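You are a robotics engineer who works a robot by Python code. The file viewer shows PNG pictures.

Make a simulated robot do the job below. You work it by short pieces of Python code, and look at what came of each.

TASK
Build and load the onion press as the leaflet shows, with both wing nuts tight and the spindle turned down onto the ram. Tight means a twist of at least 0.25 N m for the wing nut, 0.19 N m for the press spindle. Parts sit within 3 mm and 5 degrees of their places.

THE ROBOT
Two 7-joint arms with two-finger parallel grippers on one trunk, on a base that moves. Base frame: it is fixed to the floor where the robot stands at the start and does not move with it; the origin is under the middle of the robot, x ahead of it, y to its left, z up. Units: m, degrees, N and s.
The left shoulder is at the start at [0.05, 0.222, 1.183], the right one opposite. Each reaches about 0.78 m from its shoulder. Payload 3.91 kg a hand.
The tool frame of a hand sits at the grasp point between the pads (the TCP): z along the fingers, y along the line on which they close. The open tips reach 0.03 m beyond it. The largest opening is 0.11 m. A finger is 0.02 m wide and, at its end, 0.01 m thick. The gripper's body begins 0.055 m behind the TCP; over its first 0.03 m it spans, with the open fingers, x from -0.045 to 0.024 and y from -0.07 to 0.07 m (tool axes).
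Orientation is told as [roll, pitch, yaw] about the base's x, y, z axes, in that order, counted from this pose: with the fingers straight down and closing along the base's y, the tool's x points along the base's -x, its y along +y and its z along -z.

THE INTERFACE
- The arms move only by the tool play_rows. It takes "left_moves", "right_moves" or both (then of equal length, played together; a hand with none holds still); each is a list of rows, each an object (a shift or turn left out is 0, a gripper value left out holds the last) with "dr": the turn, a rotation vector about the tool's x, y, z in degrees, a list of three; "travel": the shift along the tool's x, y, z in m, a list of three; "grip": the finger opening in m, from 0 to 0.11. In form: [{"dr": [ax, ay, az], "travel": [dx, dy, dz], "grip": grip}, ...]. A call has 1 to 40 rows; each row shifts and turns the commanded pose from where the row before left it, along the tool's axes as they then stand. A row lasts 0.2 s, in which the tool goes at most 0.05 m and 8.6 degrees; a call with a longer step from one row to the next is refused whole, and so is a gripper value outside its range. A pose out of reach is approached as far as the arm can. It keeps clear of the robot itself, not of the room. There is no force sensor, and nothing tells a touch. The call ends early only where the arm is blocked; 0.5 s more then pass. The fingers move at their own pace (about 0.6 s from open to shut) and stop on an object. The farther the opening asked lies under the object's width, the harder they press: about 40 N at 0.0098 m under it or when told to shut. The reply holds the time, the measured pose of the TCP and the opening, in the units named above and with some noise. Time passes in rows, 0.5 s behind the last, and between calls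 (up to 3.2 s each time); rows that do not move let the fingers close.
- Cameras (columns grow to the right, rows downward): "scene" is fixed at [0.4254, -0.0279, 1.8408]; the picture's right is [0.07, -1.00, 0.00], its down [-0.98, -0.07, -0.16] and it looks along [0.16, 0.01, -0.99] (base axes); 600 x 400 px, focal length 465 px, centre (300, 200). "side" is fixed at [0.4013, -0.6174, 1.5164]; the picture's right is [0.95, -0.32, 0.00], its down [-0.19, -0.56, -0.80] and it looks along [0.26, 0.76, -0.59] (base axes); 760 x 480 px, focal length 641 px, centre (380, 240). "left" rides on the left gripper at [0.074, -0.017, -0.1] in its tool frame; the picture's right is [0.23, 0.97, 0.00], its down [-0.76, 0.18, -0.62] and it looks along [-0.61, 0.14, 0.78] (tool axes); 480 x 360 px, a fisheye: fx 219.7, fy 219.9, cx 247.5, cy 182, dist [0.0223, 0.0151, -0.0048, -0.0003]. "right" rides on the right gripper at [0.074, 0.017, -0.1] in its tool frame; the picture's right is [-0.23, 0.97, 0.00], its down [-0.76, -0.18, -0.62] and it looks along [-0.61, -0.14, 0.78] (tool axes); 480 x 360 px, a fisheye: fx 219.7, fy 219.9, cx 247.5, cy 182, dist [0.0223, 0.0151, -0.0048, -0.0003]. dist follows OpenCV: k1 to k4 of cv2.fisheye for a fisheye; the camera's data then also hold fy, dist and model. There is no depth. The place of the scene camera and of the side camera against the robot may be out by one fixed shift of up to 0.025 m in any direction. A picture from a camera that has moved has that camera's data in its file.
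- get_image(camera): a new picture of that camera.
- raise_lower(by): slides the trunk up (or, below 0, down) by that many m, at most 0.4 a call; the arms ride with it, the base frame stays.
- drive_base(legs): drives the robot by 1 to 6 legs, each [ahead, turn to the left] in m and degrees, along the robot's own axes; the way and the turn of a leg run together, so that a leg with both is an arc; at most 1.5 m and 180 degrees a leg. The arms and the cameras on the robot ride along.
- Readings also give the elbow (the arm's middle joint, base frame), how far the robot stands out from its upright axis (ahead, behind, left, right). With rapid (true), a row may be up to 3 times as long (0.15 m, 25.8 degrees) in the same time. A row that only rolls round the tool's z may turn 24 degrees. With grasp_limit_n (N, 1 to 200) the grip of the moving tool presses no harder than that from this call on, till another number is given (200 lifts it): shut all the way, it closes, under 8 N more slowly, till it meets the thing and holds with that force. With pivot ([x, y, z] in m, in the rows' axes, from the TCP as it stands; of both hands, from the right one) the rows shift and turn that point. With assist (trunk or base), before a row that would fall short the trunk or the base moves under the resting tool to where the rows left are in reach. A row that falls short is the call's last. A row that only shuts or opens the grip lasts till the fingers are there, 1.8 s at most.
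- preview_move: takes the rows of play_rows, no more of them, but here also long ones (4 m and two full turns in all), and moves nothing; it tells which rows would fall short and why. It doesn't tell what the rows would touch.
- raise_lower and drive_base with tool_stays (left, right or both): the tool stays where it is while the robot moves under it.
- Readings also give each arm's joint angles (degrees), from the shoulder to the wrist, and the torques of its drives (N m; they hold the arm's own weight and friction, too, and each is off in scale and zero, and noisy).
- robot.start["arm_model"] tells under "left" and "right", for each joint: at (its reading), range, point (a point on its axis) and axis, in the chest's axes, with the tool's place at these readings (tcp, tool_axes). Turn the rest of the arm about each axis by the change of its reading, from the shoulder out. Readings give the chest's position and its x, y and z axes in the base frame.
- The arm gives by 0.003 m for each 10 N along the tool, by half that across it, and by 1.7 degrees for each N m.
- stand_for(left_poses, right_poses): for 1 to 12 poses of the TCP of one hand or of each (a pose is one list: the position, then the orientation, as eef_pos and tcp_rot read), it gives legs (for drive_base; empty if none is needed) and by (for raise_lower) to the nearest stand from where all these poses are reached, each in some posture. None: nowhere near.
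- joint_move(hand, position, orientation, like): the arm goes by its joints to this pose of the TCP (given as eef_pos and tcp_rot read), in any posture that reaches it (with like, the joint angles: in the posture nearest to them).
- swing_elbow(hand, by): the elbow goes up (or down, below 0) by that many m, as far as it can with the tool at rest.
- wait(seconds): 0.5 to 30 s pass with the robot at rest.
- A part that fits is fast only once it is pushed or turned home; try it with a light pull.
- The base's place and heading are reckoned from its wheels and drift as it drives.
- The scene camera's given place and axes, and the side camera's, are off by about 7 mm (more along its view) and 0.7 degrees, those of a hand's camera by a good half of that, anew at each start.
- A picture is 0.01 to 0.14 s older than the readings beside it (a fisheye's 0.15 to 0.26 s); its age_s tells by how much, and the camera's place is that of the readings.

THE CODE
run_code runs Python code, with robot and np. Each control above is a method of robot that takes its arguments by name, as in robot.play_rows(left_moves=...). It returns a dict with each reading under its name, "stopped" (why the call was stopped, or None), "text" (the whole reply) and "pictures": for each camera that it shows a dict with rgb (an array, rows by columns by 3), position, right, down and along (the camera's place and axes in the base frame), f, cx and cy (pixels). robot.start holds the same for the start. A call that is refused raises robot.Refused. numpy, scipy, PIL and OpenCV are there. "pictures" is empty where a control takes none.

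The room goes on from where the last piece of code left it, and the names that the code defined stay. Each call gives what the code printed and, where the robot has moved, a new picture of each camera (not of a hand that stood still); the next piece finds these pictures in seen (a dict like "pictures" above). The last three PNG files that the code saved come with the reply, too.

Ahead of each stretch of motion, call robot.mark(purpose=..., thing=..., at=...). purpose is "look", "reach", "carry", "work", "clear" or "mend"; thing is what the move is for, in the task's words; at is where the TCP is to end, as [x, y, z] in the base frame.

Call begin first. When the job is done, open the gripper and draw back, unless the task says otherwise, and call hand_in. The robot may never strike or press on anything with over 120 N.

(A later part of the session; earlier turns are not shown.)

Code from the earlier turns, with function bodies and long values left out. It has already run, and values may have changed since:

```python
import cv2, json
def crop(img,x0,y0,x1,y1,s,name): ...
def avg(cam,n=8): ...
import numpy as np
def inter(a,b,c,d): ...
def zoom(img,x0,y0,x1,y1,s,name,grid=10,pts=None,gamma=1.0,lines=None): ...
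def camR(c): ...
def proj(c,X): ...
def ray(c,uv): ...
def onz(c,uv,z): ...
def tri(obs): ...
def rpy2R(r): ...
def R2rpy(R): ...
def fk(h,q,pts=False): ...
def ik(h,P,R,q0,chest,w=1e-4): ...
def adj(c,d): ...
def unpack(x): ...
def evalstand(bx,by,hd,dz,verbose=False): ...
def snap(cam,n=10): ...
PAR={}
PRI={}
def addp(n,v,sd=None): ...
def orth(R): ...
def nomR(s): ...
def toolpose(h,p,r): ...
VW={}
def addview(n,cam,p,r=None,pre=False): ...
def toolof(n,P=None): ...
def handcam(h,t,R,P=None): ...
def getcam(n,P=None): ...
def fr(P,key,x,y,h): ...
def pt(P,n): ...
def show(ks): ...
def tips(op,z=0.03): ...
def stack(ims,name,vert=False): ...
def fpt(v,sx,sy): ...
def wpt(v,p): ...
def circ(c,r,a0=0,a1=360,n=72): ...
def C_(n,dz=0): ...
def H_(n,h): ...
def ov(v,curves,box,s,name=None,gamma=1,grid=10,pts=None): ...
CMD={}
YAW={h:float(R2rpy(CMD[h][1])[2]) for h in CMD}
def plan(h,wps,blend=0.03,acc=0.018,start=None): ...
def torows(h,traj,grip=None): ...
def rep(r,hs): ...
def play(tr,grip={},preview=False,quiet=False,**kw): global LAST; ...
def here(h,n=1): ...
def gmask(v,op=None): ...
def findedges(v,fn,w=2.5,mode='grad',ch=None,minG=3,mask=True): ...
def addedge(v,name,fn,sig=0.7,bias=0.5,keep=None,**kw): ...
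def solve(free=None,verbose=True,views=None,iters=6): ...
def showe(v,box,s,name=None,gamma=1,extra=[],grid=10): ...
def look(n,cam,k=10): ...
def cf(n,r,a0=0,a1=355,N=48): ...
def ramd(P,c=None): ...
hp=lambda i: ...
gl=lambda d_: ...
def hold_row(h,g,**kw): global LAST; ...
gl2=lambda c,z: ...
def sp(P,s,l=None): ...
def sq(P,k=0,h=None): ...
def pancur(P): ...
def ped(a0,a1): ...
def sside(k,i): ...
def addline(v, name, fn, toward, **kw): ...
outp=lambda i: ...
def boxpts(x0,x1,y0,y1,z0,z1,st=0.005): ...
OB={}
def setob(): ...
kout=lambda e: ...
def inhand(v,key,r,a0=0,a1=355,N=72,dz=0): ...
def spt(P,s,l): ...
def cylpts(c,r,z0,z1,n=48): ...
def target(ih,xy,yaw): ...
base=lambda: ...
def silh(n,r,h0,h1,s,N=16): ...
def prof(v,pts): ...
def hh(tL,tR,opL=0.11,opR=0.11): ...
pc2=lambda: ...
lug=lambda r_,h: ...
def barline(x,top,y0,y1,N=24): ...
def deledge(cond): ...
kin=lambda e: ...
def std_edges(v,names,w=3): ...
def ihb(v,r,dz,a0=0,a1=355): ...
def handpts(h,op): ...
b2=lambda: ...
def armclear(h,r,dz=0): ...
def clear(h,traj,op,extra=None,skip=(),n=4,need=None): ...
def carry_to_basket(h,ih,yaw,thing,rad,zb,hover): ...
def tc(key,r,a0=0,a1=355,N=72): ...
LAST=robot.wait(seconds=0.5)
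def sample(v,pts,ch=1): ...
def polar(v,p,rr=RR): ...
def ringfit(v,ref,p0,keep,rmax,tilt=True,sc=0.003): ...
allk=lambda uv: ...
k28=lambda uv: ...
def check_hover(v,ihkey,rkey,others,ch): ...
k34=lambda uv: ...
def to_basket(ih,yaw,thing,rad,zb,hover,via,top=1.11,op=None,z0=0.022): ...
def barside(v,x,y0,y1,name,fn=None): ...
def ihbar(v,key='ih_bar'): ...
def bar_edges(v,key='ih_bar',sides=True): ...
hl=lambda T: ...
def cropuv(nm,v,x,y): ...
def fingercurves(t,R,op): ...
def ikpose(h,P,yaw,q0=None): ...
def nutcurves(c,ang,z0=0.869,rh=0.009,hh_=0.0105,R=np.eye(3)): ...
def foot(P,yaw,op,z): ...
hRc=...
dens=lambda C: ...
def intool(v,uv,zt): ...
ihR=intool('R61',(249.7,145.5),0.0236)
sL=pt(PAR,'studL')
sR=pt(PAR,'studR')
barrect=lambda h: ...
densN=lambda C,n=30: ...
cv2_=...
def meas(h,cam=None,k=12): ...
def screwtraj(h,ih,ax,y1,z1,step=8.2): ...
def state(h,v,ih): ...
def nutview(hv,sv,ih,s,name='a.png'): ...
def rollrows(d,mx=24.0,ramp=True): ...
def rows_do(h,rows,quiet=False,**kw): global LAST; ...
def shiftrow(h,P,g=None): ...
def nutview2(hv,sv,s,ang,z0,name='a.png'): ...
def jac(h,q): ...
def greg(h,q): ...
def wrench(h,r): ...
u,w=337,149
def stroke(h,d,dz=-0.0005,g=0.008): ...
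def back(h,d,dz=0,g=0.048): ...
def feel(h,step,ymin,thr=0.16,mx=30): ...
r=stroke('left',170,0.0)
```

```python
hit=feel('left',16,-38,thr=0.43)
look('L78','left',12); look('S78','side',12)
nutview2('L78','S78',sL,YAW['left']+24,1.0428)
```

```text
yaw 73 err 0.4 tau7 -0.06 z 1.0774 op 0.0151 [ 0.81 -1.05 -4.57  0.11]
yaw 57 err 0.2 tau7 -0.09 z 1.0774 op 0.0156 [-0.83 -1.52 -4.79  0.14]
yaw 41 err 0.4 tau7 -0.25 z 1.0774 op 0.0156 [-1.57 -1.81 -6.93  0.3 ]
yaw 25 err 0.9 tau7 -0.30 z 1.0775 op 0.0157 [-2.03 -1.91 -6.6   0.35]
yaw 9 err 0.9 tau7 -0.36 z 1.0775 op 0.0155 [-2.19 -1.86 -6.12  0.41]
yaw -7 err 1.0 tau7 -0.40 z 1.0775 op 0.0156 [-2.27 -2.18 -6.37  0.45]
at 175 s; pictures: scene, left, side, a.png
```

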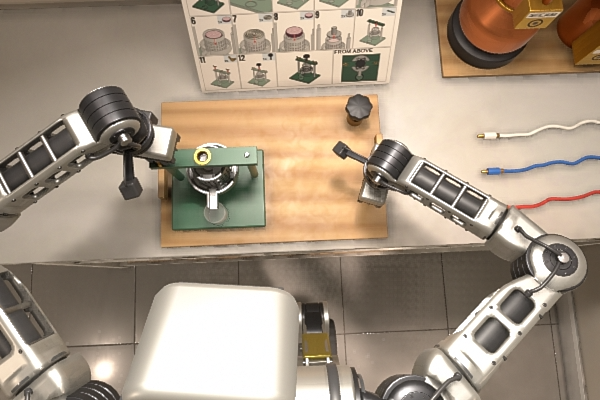

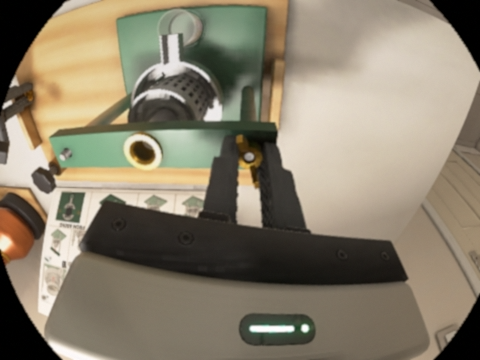

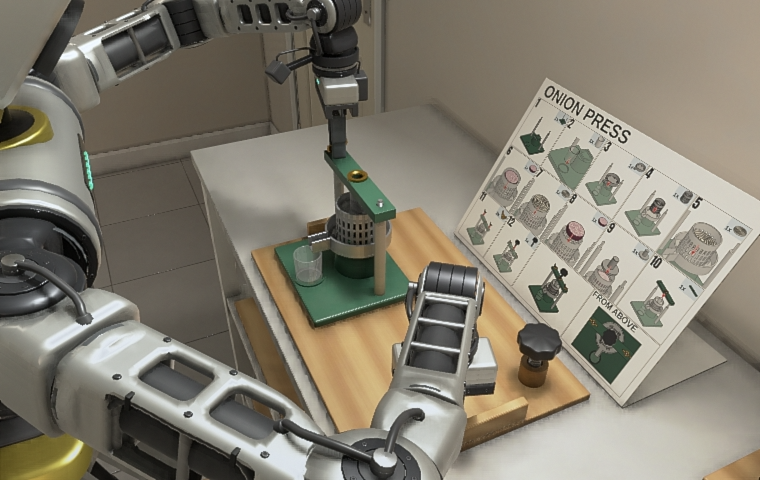

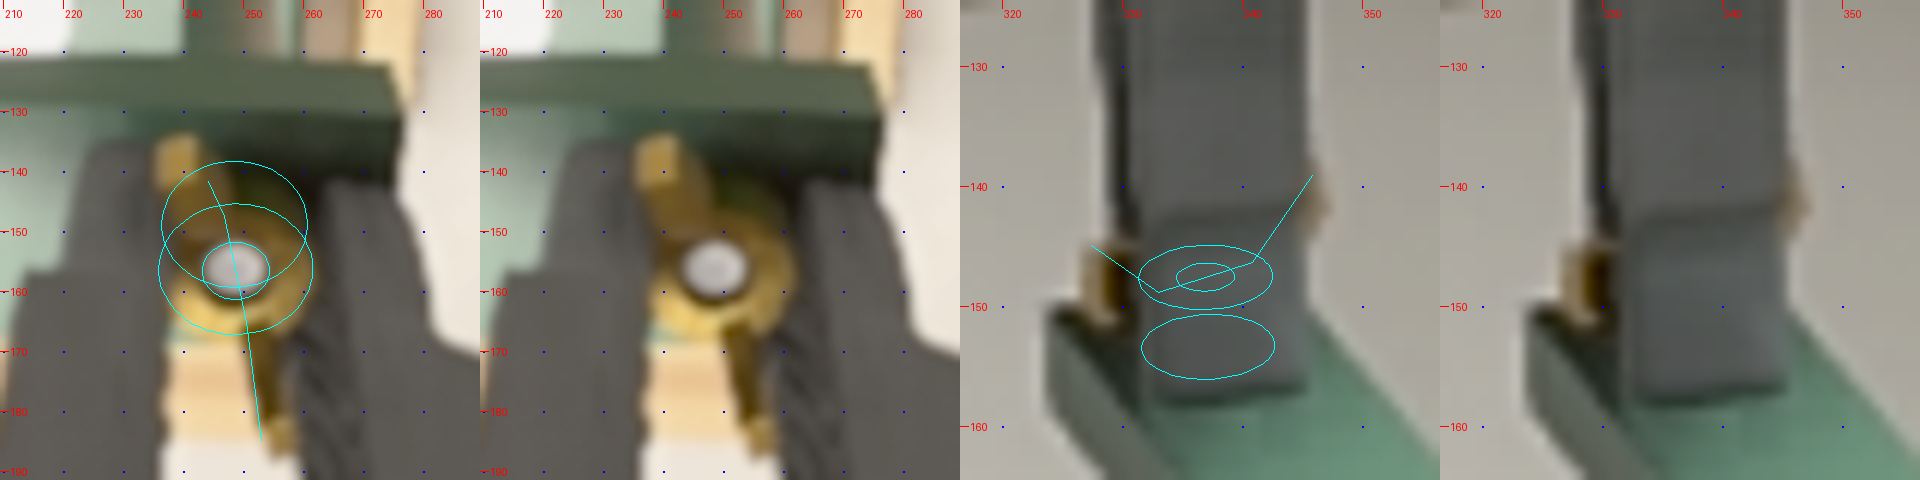

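```python
q0=np.array(LAST['right_joint angles']); q0[6]=-150
print(ikpose('right',[*sR[:2],1.088],45,q0)[0].round(0))
yR0=52
xy=target(ihR,sR,yR0); print(xy)
PL=CMD['left'][0]; PR=CMD['right'][0]
tL=plan('left',[((PL[0],PL[1],1.118),YAW['left'],0.02),((0.635,0.365,1.118),0,0.04)],blend=0.015)
tR=plan('right',[((PR[0],PR[1]+0.001,0.945),-102,0.03),((0.63,-0.13,1.05),-60,0.047),((0.632,-0.02,1.115),0,0.047),((*xy,1.113),42,0.047),((*xy,1.0905),yR0,0.025)],blend=[0.015,0.05,0.04,0.02])
OB['nutL']=(np.r_[sL[:2],1.0645],0.02)
nutpts=np.vstack([cylpts(ihR,0.009,0.0236,0.0336),boxpts(-.02,.02,-.008,.008,0.013,0.026)])
clear('right',tR,0.015,extra=nutpts,skip=('nutR','hR'),n=5,need=0.004); clear('left',tL,0.048,need=0.002); hh(tL,tR,0.048,0.015)
print(len(tL),len(tR))
robot.mark(purpose='clear',thing='wing nut (left)',at=[0.635,0.365,1.118])
r=hold_row('left',0.048)
robot.mark(purpose='carry',thing='wing nut (right)',at=[xy[0],xy[1],1.083])
r=play({'left':tL,'right':np.vstack([tR,tR[-1:]])}); print(wrench('right',r))
look('R79','right',12); look('L79','left',12); look('S79','side',8); look('C79','scene',8)
state('right','R79',ihR); print(sR)
t_,R_=toolof('R79'); N=t_+R_@ihR
cv=[circ(sR,0.003),circ(sR-[0,0,0.008],0.004),circ(N,0.0085),circ(N-[0,0,0.01],0.0085)]
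ov('R79',cv+cv2_,(170,40,340,200),6,'a.png',gamma=0.7)
```

```text
[  99.   11.  -84.   81.  -83.   99. -147.]
[0.6331 0.0649]
clearance [('studR', (0.0073, 22)), ('bar0', (0.0144, 22)), ('bar1', (0.0144, 22)), ('bar2', (0.016, 22)), ('bar3', (0.0256, 22))]
clearance [('nutL', (0.0035, 1)), ('bar6', (0.0083, 0)), ('bar7', (0.0083, 0)), ('bar8', (0.0083, 0))]
hand to hand [0.266 0.262 0.263 0.28  0.298 0.319 0.33  0.327 0.318 0.311 0.306 0.304 0.295 0.283 0.269 0.25  0.233 0.216 0.201 0.188 0.187 0.186 0.186]
8 23
left t 176.6 pos [0.6166 0.2216 1.0776] err [ 1.7  1.  -0.7] rot [-0.2, 0.2, -7.2] cmdyaw -7.0 open 0.0479 
   q [94.3, 39.4, -80.3, 98.3, -84.5, 101.9, -133.5] tau [8.29, 0.21, 6.46, -1.24, 0.03, -0.1, 0.06]
left t 181.5 pos [0.6341 0.3644 1.116 ] err [-0.9 -0.6 -2. ] rot [-0.2, 0.2, -0.1] cmdyaw 0.0 open 0.0479 
   q [102.0, 51.9, -84.7, 84.7, -83.5, 105.4, -152.2] tau [7.92, -0.87, 6.35, -1.24, 0.06, 0.06, 0.04]
right t 181.5 pos [0.6326 0.0645 1.0901] err [-0.5004 -0.3952 -0.4   ] rot [0.2, 0.0, 51.8] cmdyaw 52.0 open 0.0149 
   q [98.1, 10.3, -82.7, 80.8, -83.3, 99.8, -154.2] tau [14.19, -0.29, 5.69, -1.0, 0.1, -0.14, -0.05]
[-0.4067 -0.4392  0.9306 -0.0503]
R79 tool [0.6328 0.064  1.0908] yaw 51.77 part [0.6327 0.0645 1.0672]
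[0.6331 0.0653 1.0506]
at 182 s; pictures: scene, right, left, side, a.png
```

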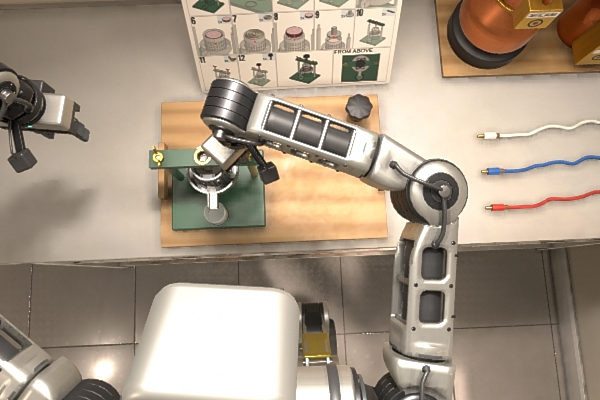

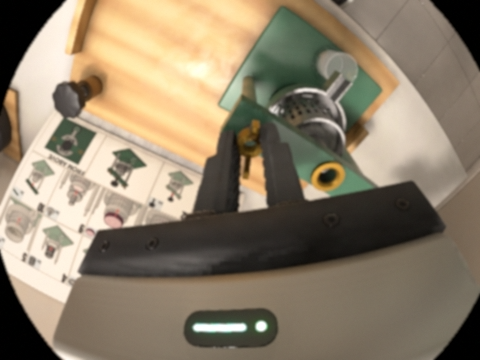

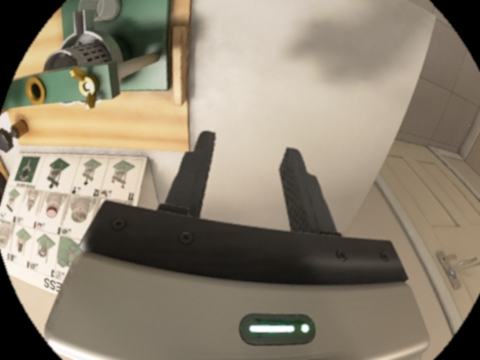

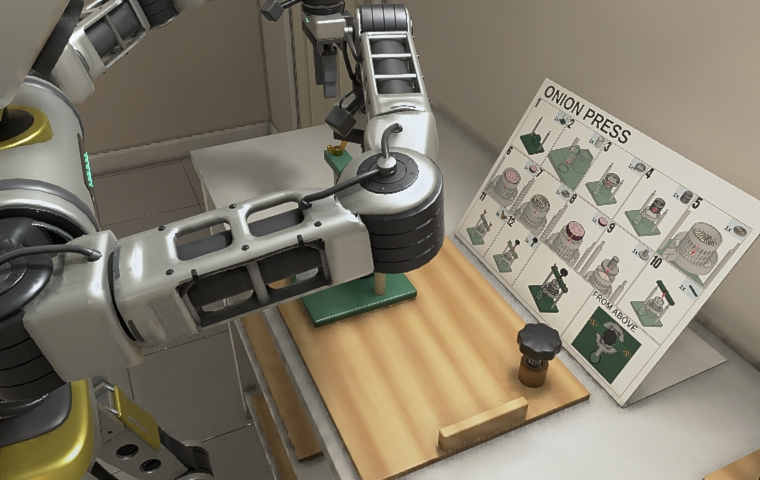

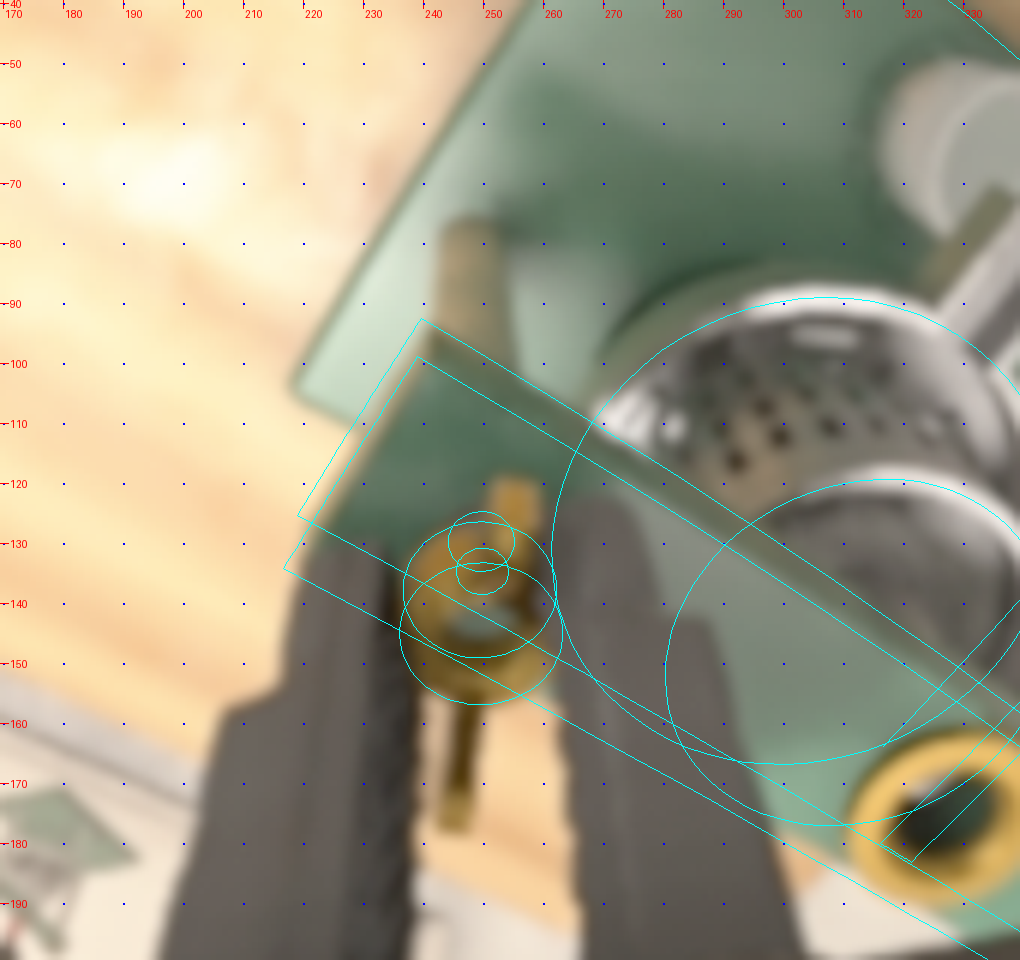

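```python
from scipy.ndimage import shift as ndshift
def regshift(a,b,box):
    A=a['fl'][box[1]:box[3],box[0]:box[2]].mean(2).astype(np.float32); B=b['fl'][box[1]:box[3],box[0]:box[2]].mean(2).astype(np.float32)
    W=np.eye(2,3,dtype=np.float32); cc,W=cv2.findTransformECC(A,B,W,cv2.MOTION_TRANSLATION,(3,100,1e-6),None,1); return W[:,2].round(2),round(cc,3)
import cv2
print('scene base FL',regshift(VW['C59'][1],VW['C79'][1],(165,210,190,238)),'FR',regshift(VW['C59'][1],VW['C79'][1],(250,210,275,238)),'side FR',regshift(VW['S59'][1],VW['S79'][1],(305,308,345,335)),'BR',regshift(VW['S59'][1],VW['S79'][1],(395,283,425,310)))
addp('bar2',[0.624,0.1426,0.1173],[0.001,0.001,0.01]); addp('barL',[0.096,0.175,0.159],[0.001,0.0004,0.0004])
def barline(side,top,s0,s1):
    return lambda P,c=None:fr(P,'bar2',side*P['barw'][0],np.linspace(s0,s1,24),P['barL'][1 if top else 2])
def barend(end,top):
    return lambda P,c=None:fr(P,'bar2',np.linspace(-0.012,0.012,10),end*P['barL'][0],P['barL'][1 if top else 2])
bushc=lambda P,c=None:circ(fr(P,'bar2',0,0,P['barL'][1]+0.004),P['rbush'][0],0,355,48)
basel=lambda a,b:(lambda P,c=None:np.linspace(pt(P,a),pt(P,b),30)[2:-2])
cv3=[circ(pt(PAR,'knob'),0.028),np.linspace(pt(PAR,'baseFL'),pt(PAR,'baseFR'),30),np.linspace(pt(PAR,'baseBR'),pt(PAR,'baseFR'),30),bushc(PAR),circ(fr(PAR,'press',0,-0.0779,0.016),0.0077)]+densN(hRc[:1])
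ov('R79',cv+cv2_+cv3,(40,0,420,215),4,'a.png',gamma=0.7)
print(VW['R79'][1]['psd'],VW['R79'][1]['rsd'],VW['R79'][1].get('age_s'))
```

```text
scene base FL (array([ 0.01, -0.07], dtype=float32), 0.989) FR (array([-1.42, -0.93], dtype=float32), 0.62) side FR (array([-0.04, -0.02], dtype=float32), 0.934) BR (array([ 2.63, -0.76], dtype=float32), 0.458)
[0. 0. 0.] [0. 0. 0.] 0.178
at 182 s; pictures: a.png
```

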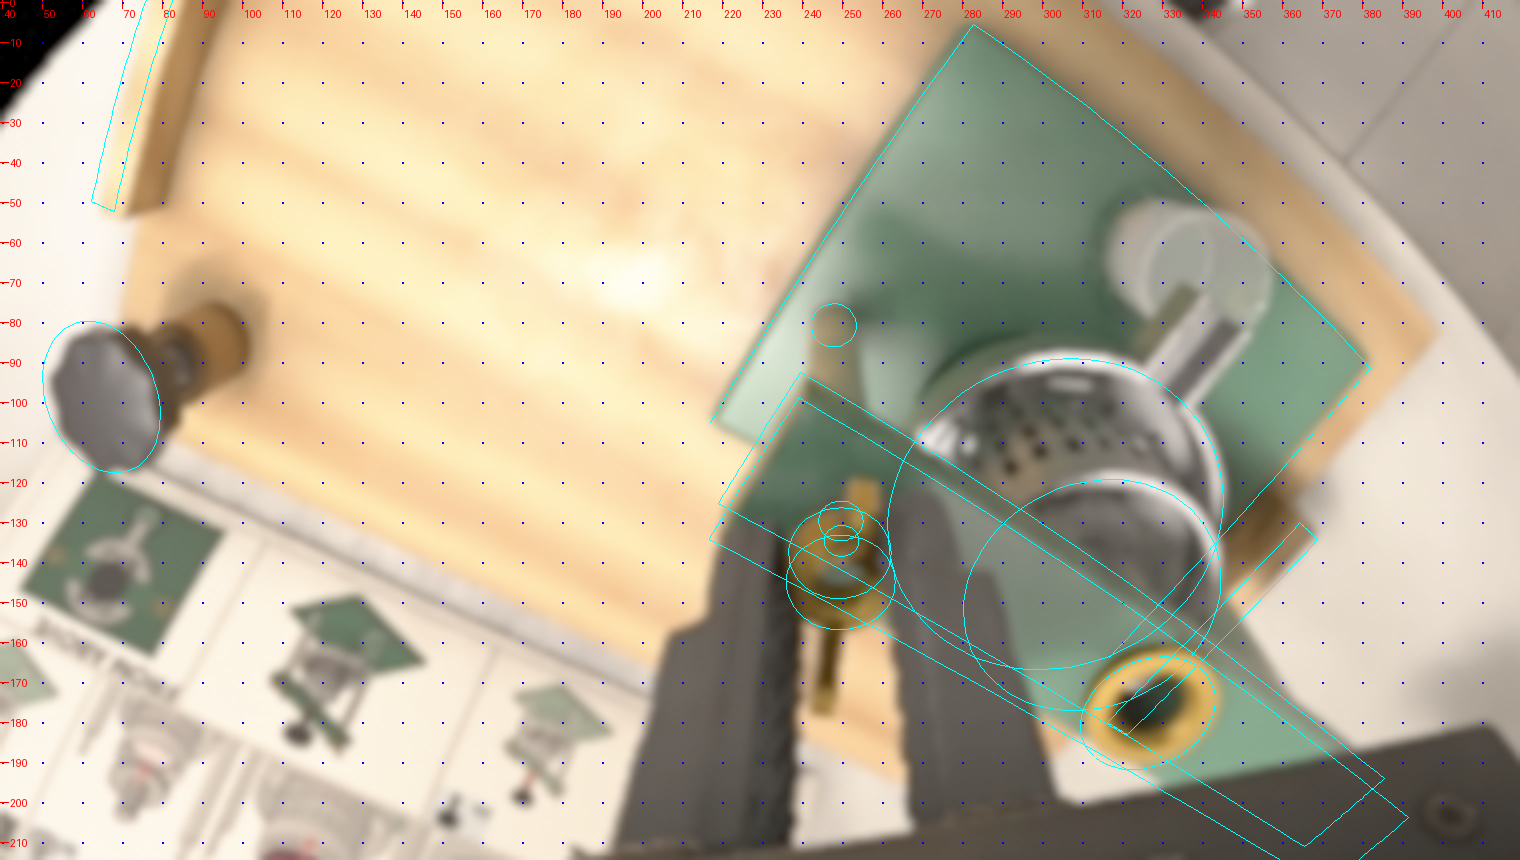

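```python
PRI['v_R79'][1][:]=[.0006,.0006,.003,.0015,.0015,.03]
v='R79'
for it in range(2):
    std_edges(v,['postR'])
    addedge(v,'pan2',cf('pan2','rpan',130,250,40),mode='down',ch=[0,0,1],w=3.5,minG=8)
    addedge(v,'bask2',cf('bask2','rbask',120,200,30),mode='down',ch=[0,0,1],w=3.5,minG=8)
    addedge(v,'bushc',bushc,mode='down',ch=[1,0,-1],w=3.5,minG=6)
    addline(v,'baseR',basel('baseFR','baseBR'),[0.6,-0.1,0.88],ch=[1,-0.5,0],w=3,minG=3)
    addline(v,'baseF',basel('baseFR','baseFL'),[0.4,0.1,0.88],ch=[1,-1,0],w=3,minG=3)
    addline(v,'bend',barend(-1,True),[0.63,-0.1,1.04],ch=[1,0,0],w=3.5,minG=5)
    solve(free=['v_R79','bar2','barL'],views=['R79'])
show(['v_R79','bar2','barL']); state('right','R79',ihR); print(sR)
showe('R79',(200,0,400,215),5,'a.png',gamma=0.7)
```

```text
rms 0.97 n 190 it 4
rms 0.76 n 190 it 1
v_R79 [ 0.0004  0.0006  0.0005  0.0007 -0.0004 -0.0124] +- [0.0003 0.0003 0.0006 0.0014 0.0014 0.0027]
bar2 [0.624  0.1432 0.1136] +- [0.0003 0.0004 0.0094]
barL [0.0956 0.175  0.159 ] +- [0.0005 0.0004 0.0004]
R79 tool [0.6332 0.0646 1.0913] yaw 51.06 part [0.6331 0.0651 1.0677]
[0.6331 0.0653 1.0506]
at 182 s; pictures: a.png
```

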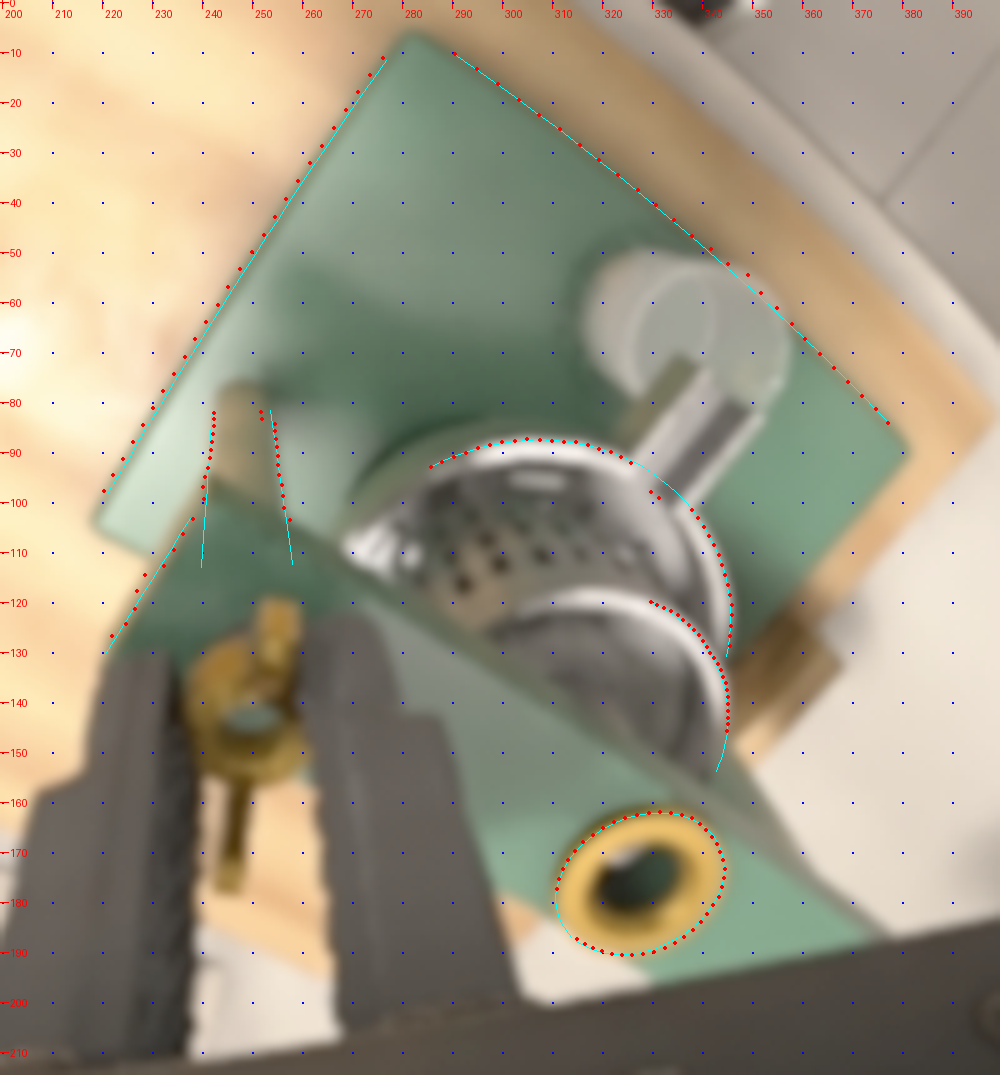

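```python
P=CMD['right'][0].copy()
tR=plan('right',[((P[0],P[1]+0.0002,1.087),yR0,0.004),((P[0],P[1]+0.0002,1.0802),yR0,0.002)],blend=0.001,acc=0.004)
r=play({'right':tR}); print(wrench('right',r))
look('R80','right',12); state('right','R80',ihR)
stack([ov(v,[],(215,108,285,182),8,gamma=0.6) for v in('R79','R80')],'a.png')
```

```text
right t 182.7 pos [0.6323 0.0651 1.0836] err [-0.8004  0.0048  3.4   ] rot [0.1, 0.1, 51.7] cmdyaw 52.0 open 0.0149 
   q [97.4, 10.3, -83.3, 81.0, -84.0, 99.1, -154.0] tau [12.45, -1.51, 5.22, -0.3, 0.2, -0.55, -0.06]
[-0.2269 -2.7539  4.7486 -0.0651]
R80 tool [0.6329 0.0644 1.0835] yaw 51.68 part [0.6328 0.0648 1.0599]
at 183 s; pictures: scene, right, side, a.png
```

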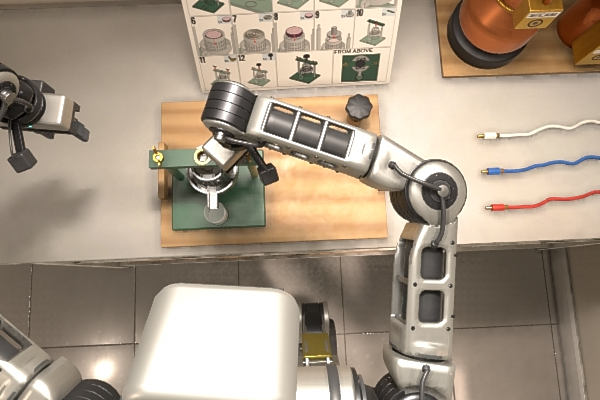

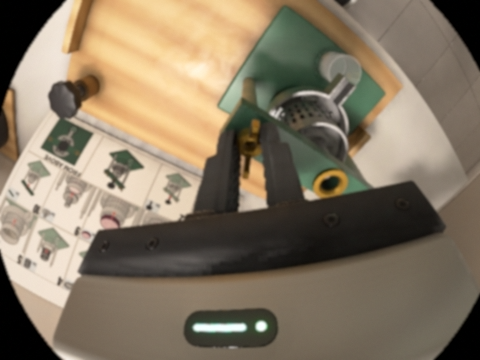

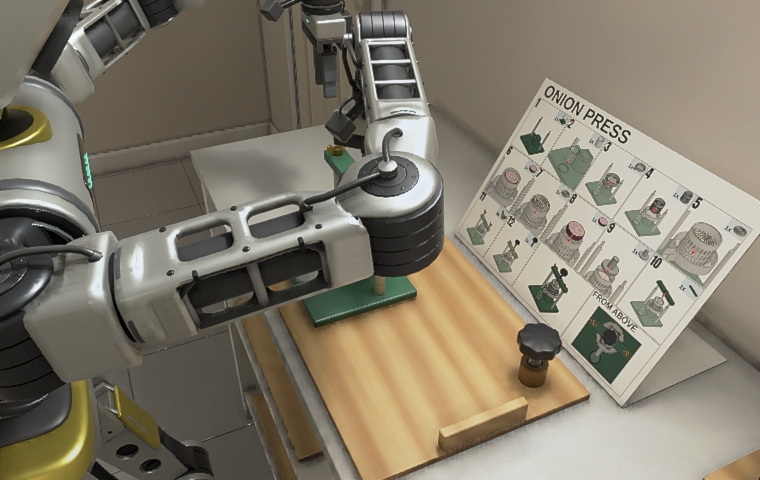

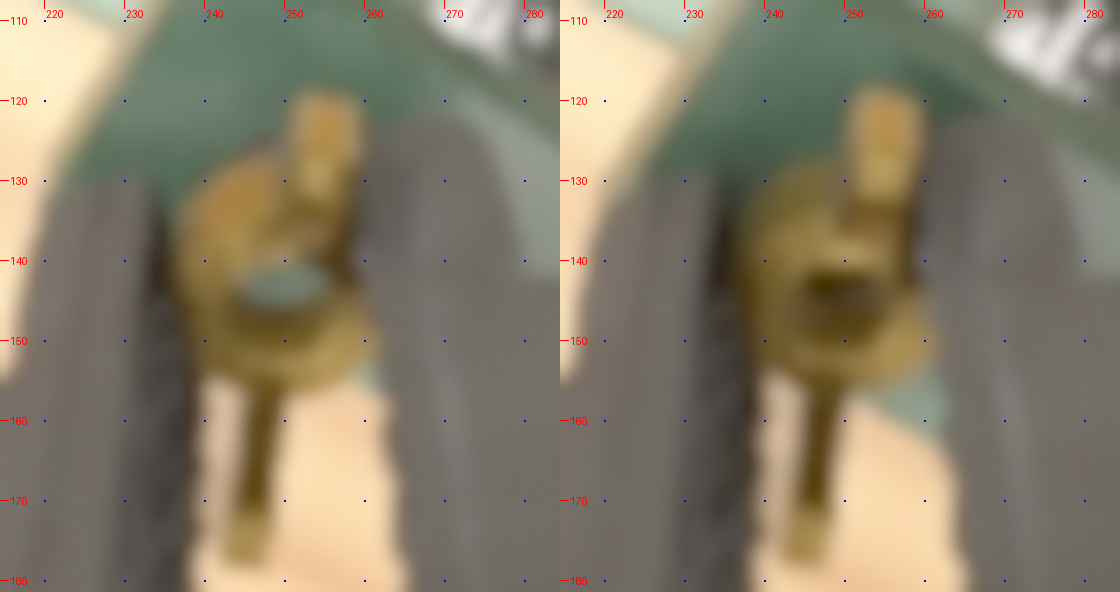

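```python
robot.mark(purpose='work',thing='wing nut (right)',at=[sR[0],sR[1],1.078])
r=rows_do('right',[shiftrow('right',CMD['right'][0]+[0,-0.0004,-0.0005])]+rollrows(-317,14)); print(wrench('right',r))
look('R81','right',12); state('right','R81',ihR)
stack([ov(v,[],(215,108,285,182),8,gamma=0.6) for v in('R80','R81')],'a.png')
```

```text
right t 188.1 pos [0.6329 0.0652 1.0808] err [-0.2004  0.5048  1.1   ] rot [-0.1, 0.1, 95.1] cmdyaw -265.0 open 0.0149 
   q [111.8, 9.6, -103.0, 81.2, -67.4, 84.8, 158.9] tau [12.7, 0.14, 4.57, -1.53, 0.24, -0.22, 0.08]
[ 0.3103 -1.0386  3.88    0.0744]
R81 tool [0.6337 0.0653 1.0814] yaw 95.18 part [0.6335 0.0655 1.0578]
at 188 s; pictures: scene, right, side, a.png
```

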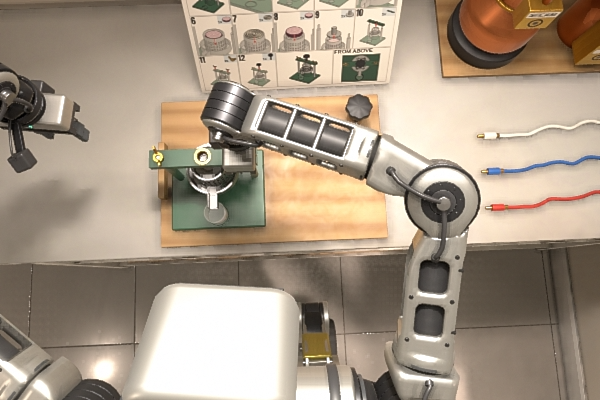

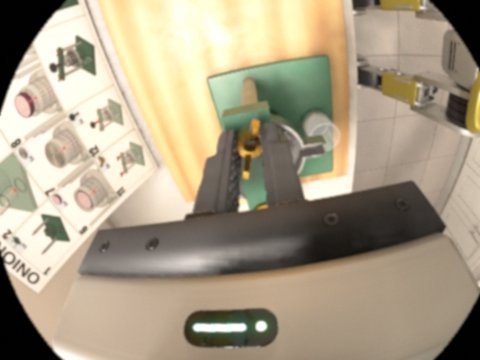

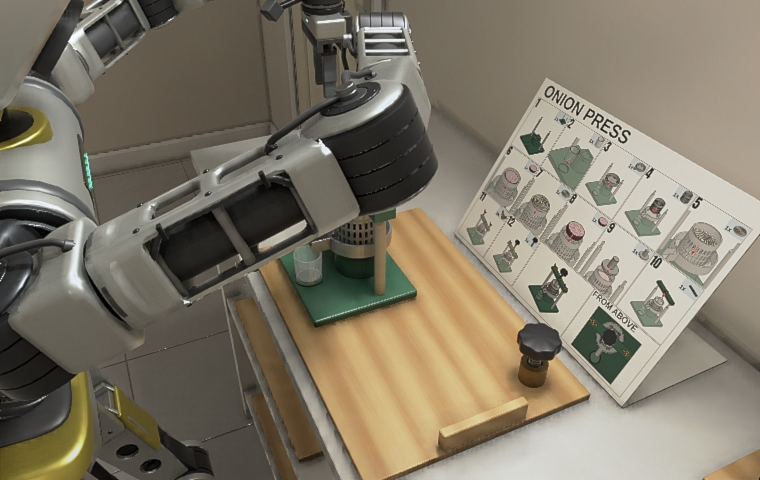

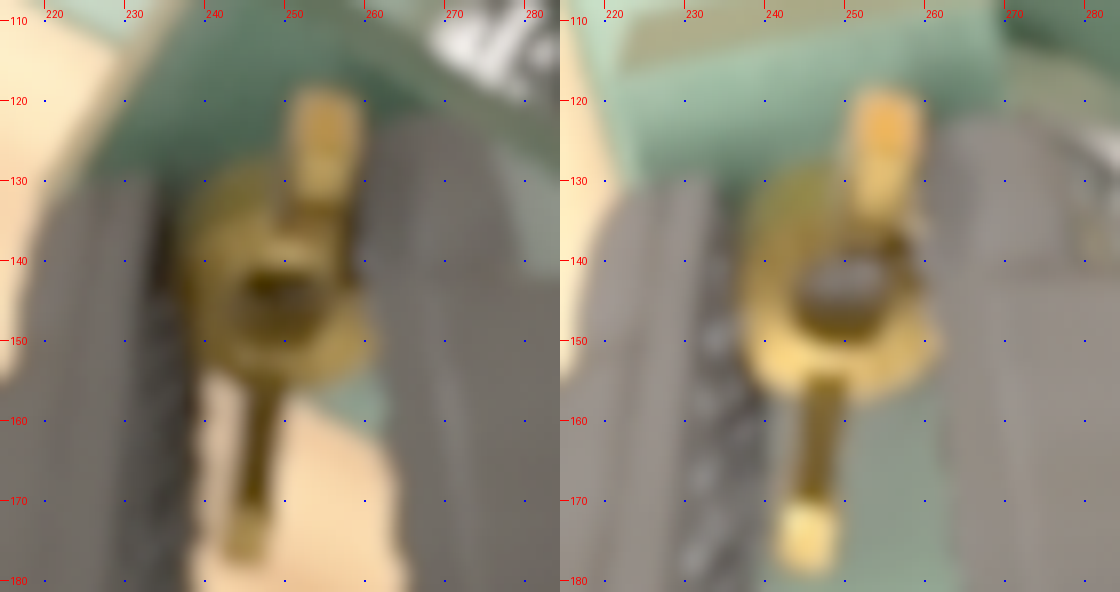

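```python
r=rows_do('right',[shiftrow('right',CMD['right'][0]+[0,0,0.003]),shiftrow('right',CMD['right'][0]+[0,0,0.003])]); F=wrench('right',r); print(F)
assert F[2]<-2 and r['right_eef_pos'][2]<1.082
r=rows_do('right',[shiftrow('right',CMD['right'][0]+[0,0,-0.004],0.048),{},{}]+rollrows(317)); print(wrench('right',r))
look('R82','right',12); state('right','R82',np.zeros(3))
def nutviewR(v,ang,z0,name='a.png'):
    return stack([ov(v,nutcurves(sR,ang,z0,rh=0.0085,hh_=0.010),(210,105,290,185),7,gamma=0.7),ov(v,[],(210,105,290,185),7,gamma=0.7)],name)
nutviewR('R82',-265-22.5,1.047)
```

```text
right t 188.6 pos [0.6329 0.0652 1.0808] err [-0.2004  0.5048 -4.9   ] rot [0.0, 0.1, 95.1] cmdyaw -265.0 open 0.0149 
   q [111.9, 9.6, -103.0, 81.3, -67.3, 84.9, 159.0] tau [17.91, 2.66, 7.91, -2.85, 0.15, 0.11, 0.02]
[ 0.2995  0.88   -9.5582  0.0203]
right t 192.6 pos [0.6328 0.0658 1.0823] err [-0.3004  1.1048  0.6   ] rot [-0.1, 0.1, 52.1] cmdyaw 52.0 open 0.0482 
   q [97.6, 10.2, -83.1, 81.0, -83.9, 99.4, -154.3] tau [13.76, 0.2, 6.16, -0.66, 0.11, -0.03, -0.03]
[-0.1584  0.1098  0.7771 -0.0308]
R82 tool [0.6333 0.066  1.0823] yaw 52.07 part [0.6333 0.066  1.0823]
at 193 s; pictures: scene, right, side, a.png
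```

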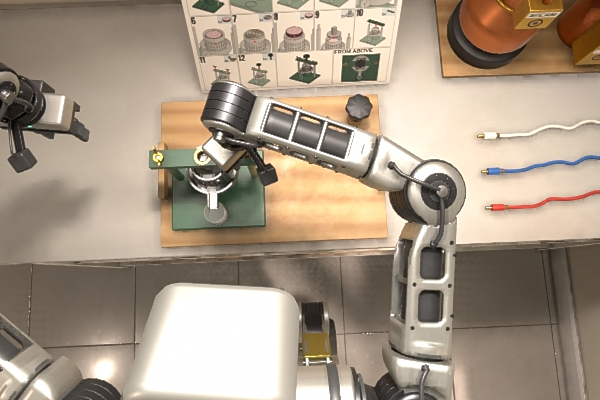

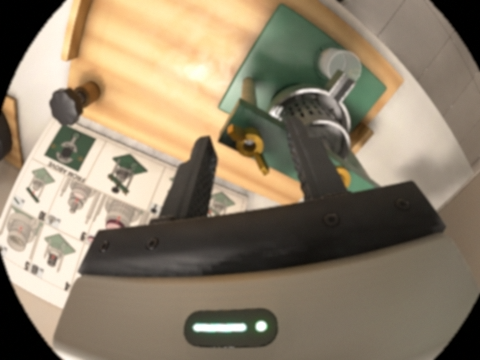

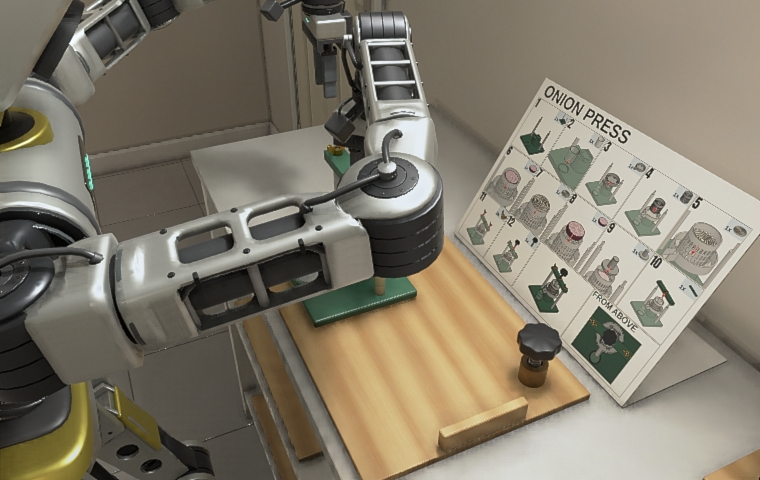

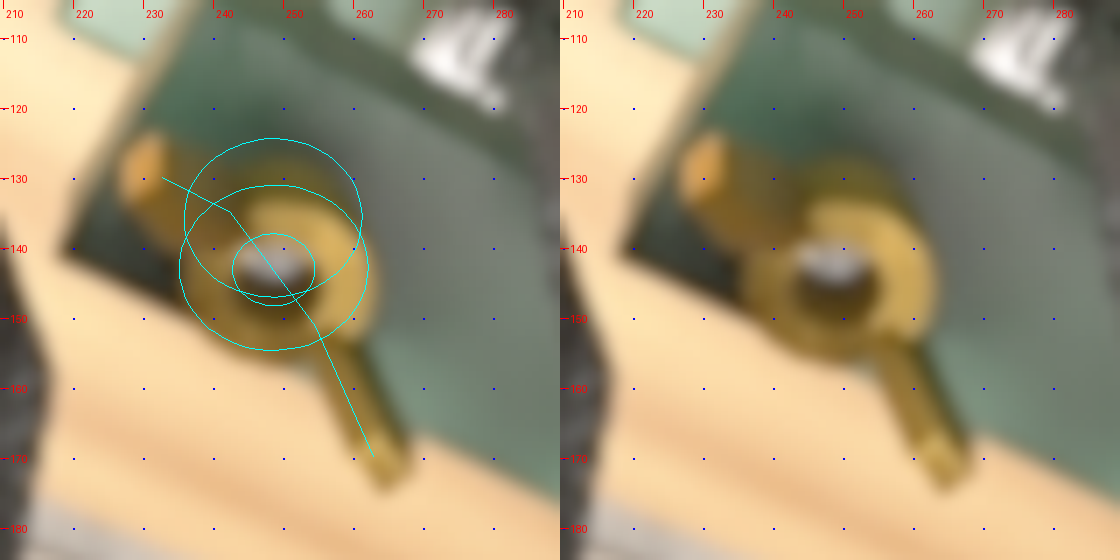

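```python
rows=[shiftrow('right',CMD['right'][0]+[0,-0.0003,-0.0012]),{'grip':0.008},shiftrow('right',CMD['right'][0]+[0,0,-0.001])]+rollrows(-317)
r=rows_do('right',rows); F=wrench('right',r); print('   F',F.round(2)); assert abs(F[3])<0.15
r=back('right',223)
r=stroke('right',223,-0.0008); assert abs(wrench('right',r)[3])<0.15
r=back('right',317)
look('R83','right',8)
r=stroke('right',317,-0.001); assert abs(wrench('right',r)[3])<0.15
r=back('right',223)
look('R84','right',12); state('right','R84',np.zeros(3))
stack([nutviewR('R83',-265-22.5,1.0452,None),nutviewR('R84',-265+20.5,1.0441,None)],'a.png',True)
```

```text
right t 196.7 pos [0.6328 0.0654 1.0792] err [-0.3004  1.0048 -0.3   ] rot [-0.1, -0.2, 94.7] cmdyaw -265.0 open 0.015 
   q [111.2, 9.8, -102.7, 81.6, -68.0, 84.6, 159.6] tau [14.34, 0.56, 5.41, -1.67, 0.29, -0.2, 0.03]
   F [ 0.59 -0.92  0.22  0.03]
   back [0.6322, 0.0643, 1.0793] 0.048 -42.00000000000001
right t 203.2 pos [0.6345 0.065  1.0793] err [1.3996 0.6048 0.6   ] rot [0.1, 0.0, 94.7] cmdyaw -265.0 open 0.0151 
   q [110.4, 9.9, -101.6, 81.5, -69.0, 85.6, 159.9] tau [14.13, 0.02, 5.85, -1.52, 0.46, -0.73, 0.02]
   F [ 0.63 -3.75  0.79  0.02]
   back [0.6347, 0.0652, 1.0795] 0.0479 51.999999999999915
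right t 211.2 pos [0.6325 0.0644 1.0778] err [-0.6004  0.0048  0.1   ] rot [0.0, 0.2, 94.9] cmdyaw -265.0 open 0.015 
   q [110.0, 10.0, -101.3, 81.6, -69.4, 85.7, 160.0] tau [14.45, 0.1, 5.41, -1.91, 0.23, -0.09, 0.0]
   F [ 0.46 -0.39  0.04 -0.  ]
   back [0.6325, 0.0644, 1.0777] 0.0481 -42.00000000000001
R84 tool [0.6326 0.0651 1.0783] yaw -41.99 part [0.6326 0.0651 1.0783]
at 214 s; pictures: scene, right, side, a.png
```

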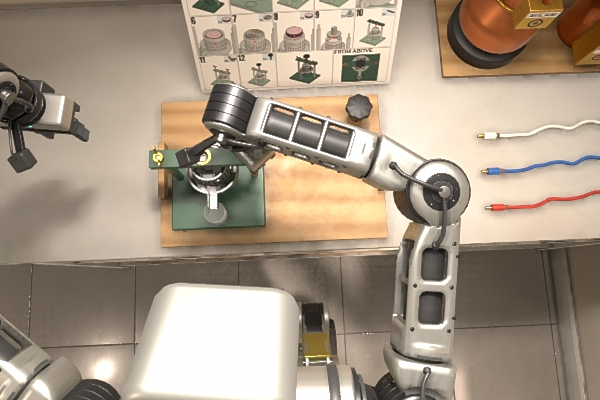

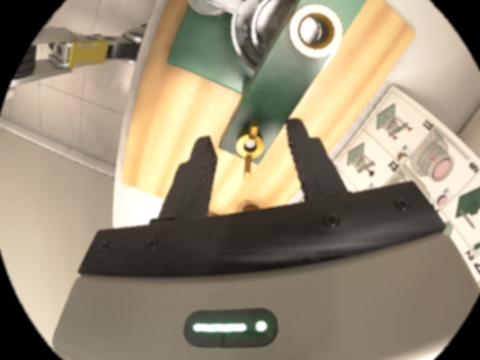

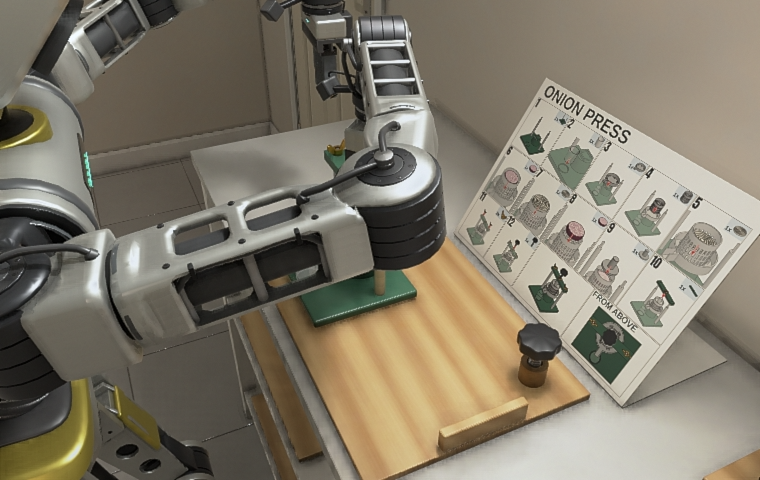

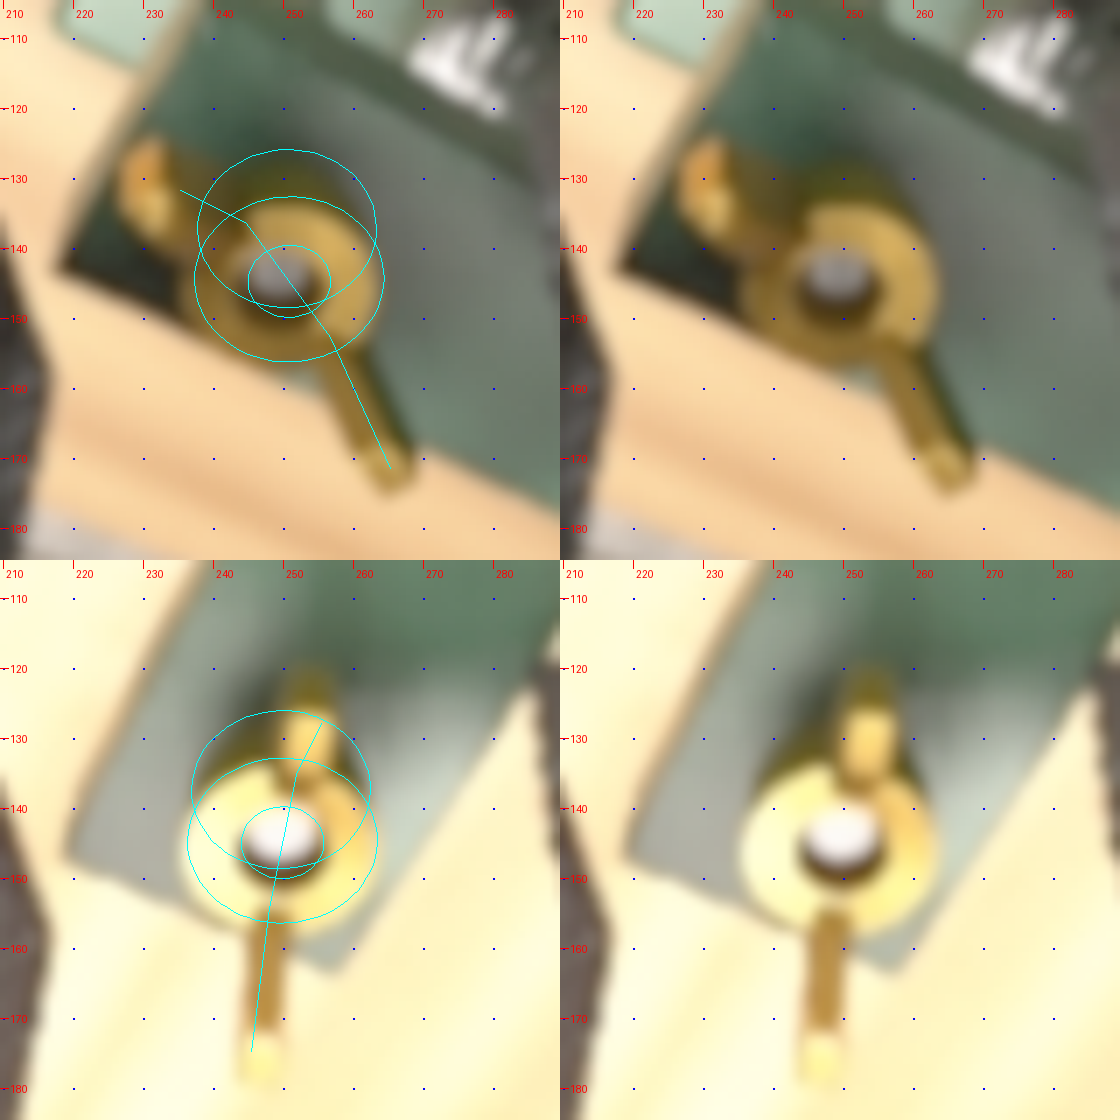

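```python
r=stroke('right',223,-0.0006); assert abs(wrench('right',r)[3])<0.15
r=back('right',319)
r=stroke('right',110,-0.0004)
def feel2(h,ymin,goal,slope=0.0035,big=60):
    while YAW[h]-ymin>1:
        T=abs(wrench(h,LAST)[3])
        if T>=goal: return True
        d=min(big,max(14,(goal-T)/slope*0.7),YAW[h]-ymin)
        r=rows_do(h,rollrows(-d,20),quiet=True); F=wrench(h,r); ye=(r[h+'_tcp_rot'][2]-YAW[h]+180)%360-180
        print('yaw %.0f err %.1f tau7 %.2f z %.4f op %.4f'%(YAW[h],ye,r[h+'_joint torques'][6],r[h+'_eef_pos'][2],r[h+'_opening']),F.round(2))
        if r['stopped']: return True
    return abs(wrench(h,LAST)[3])>=goal
print(feel2('right',-268,0.44))
look('R85','right',12); nutviewR('R85',YAW['right']+25,1.0428)
```

```text
right t 217.7 pos [0.6329 0.0638 1.0769] err [-0.2004 -0.5952 -0.2   ] rot [0.1, -0.2, 95.2] cmdyaw -265.0 open 0.0145 
   q [109.9, 10.0, -101.3, 81.6, -69.4, 85.6, 159.7] tau [14.3, 0.73, 5.63, -1.93, 0.29, -0.03, 0.09]
   F [ 0.76 -0.09 -0.32  0.09]
   back [0.6326, 0.0634, 1.0771] 0.0481 53.99999999999987
right t 224.0 pos [0.6328 0.064  1.0767] err [-0.3004 -0.3952 -0.    ] rot [-0.1, 0.1, -56.3] cmdyaw -56.0 open 0.0148 
   q [99.0, 10.7, -86.6, 81.5, -81.8, 96.3, -46.3] tau [14.85, 0.51, 5.99, -1.08, 0.16, -0.04, 0.08]
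   F [ 0.09  0.21 -0.68  0.08]
yaw -116 err -0.2 tau7 0.02 z 1.0765 op 0.0148 [ 0.18 -0.43  0.2   0.02]
yaw -176 err -0.1 tau7 0.02 z 1.0758 op 0.0148 [ 0.23 -0.55  0.75  0.02]
yaw -236 err -0.1 tau7 0.06 z 1.0756 op 0.0148 [ 0.18 -0.65  0.42  0.05]
yaw -268 err 0.2 tau7 -0.04 z 1.0755 op 0.0148 [ 0.46 -0.03 -3.21 -0.03]
False
at 229 s; pictures: scene, right, side, a.png
```

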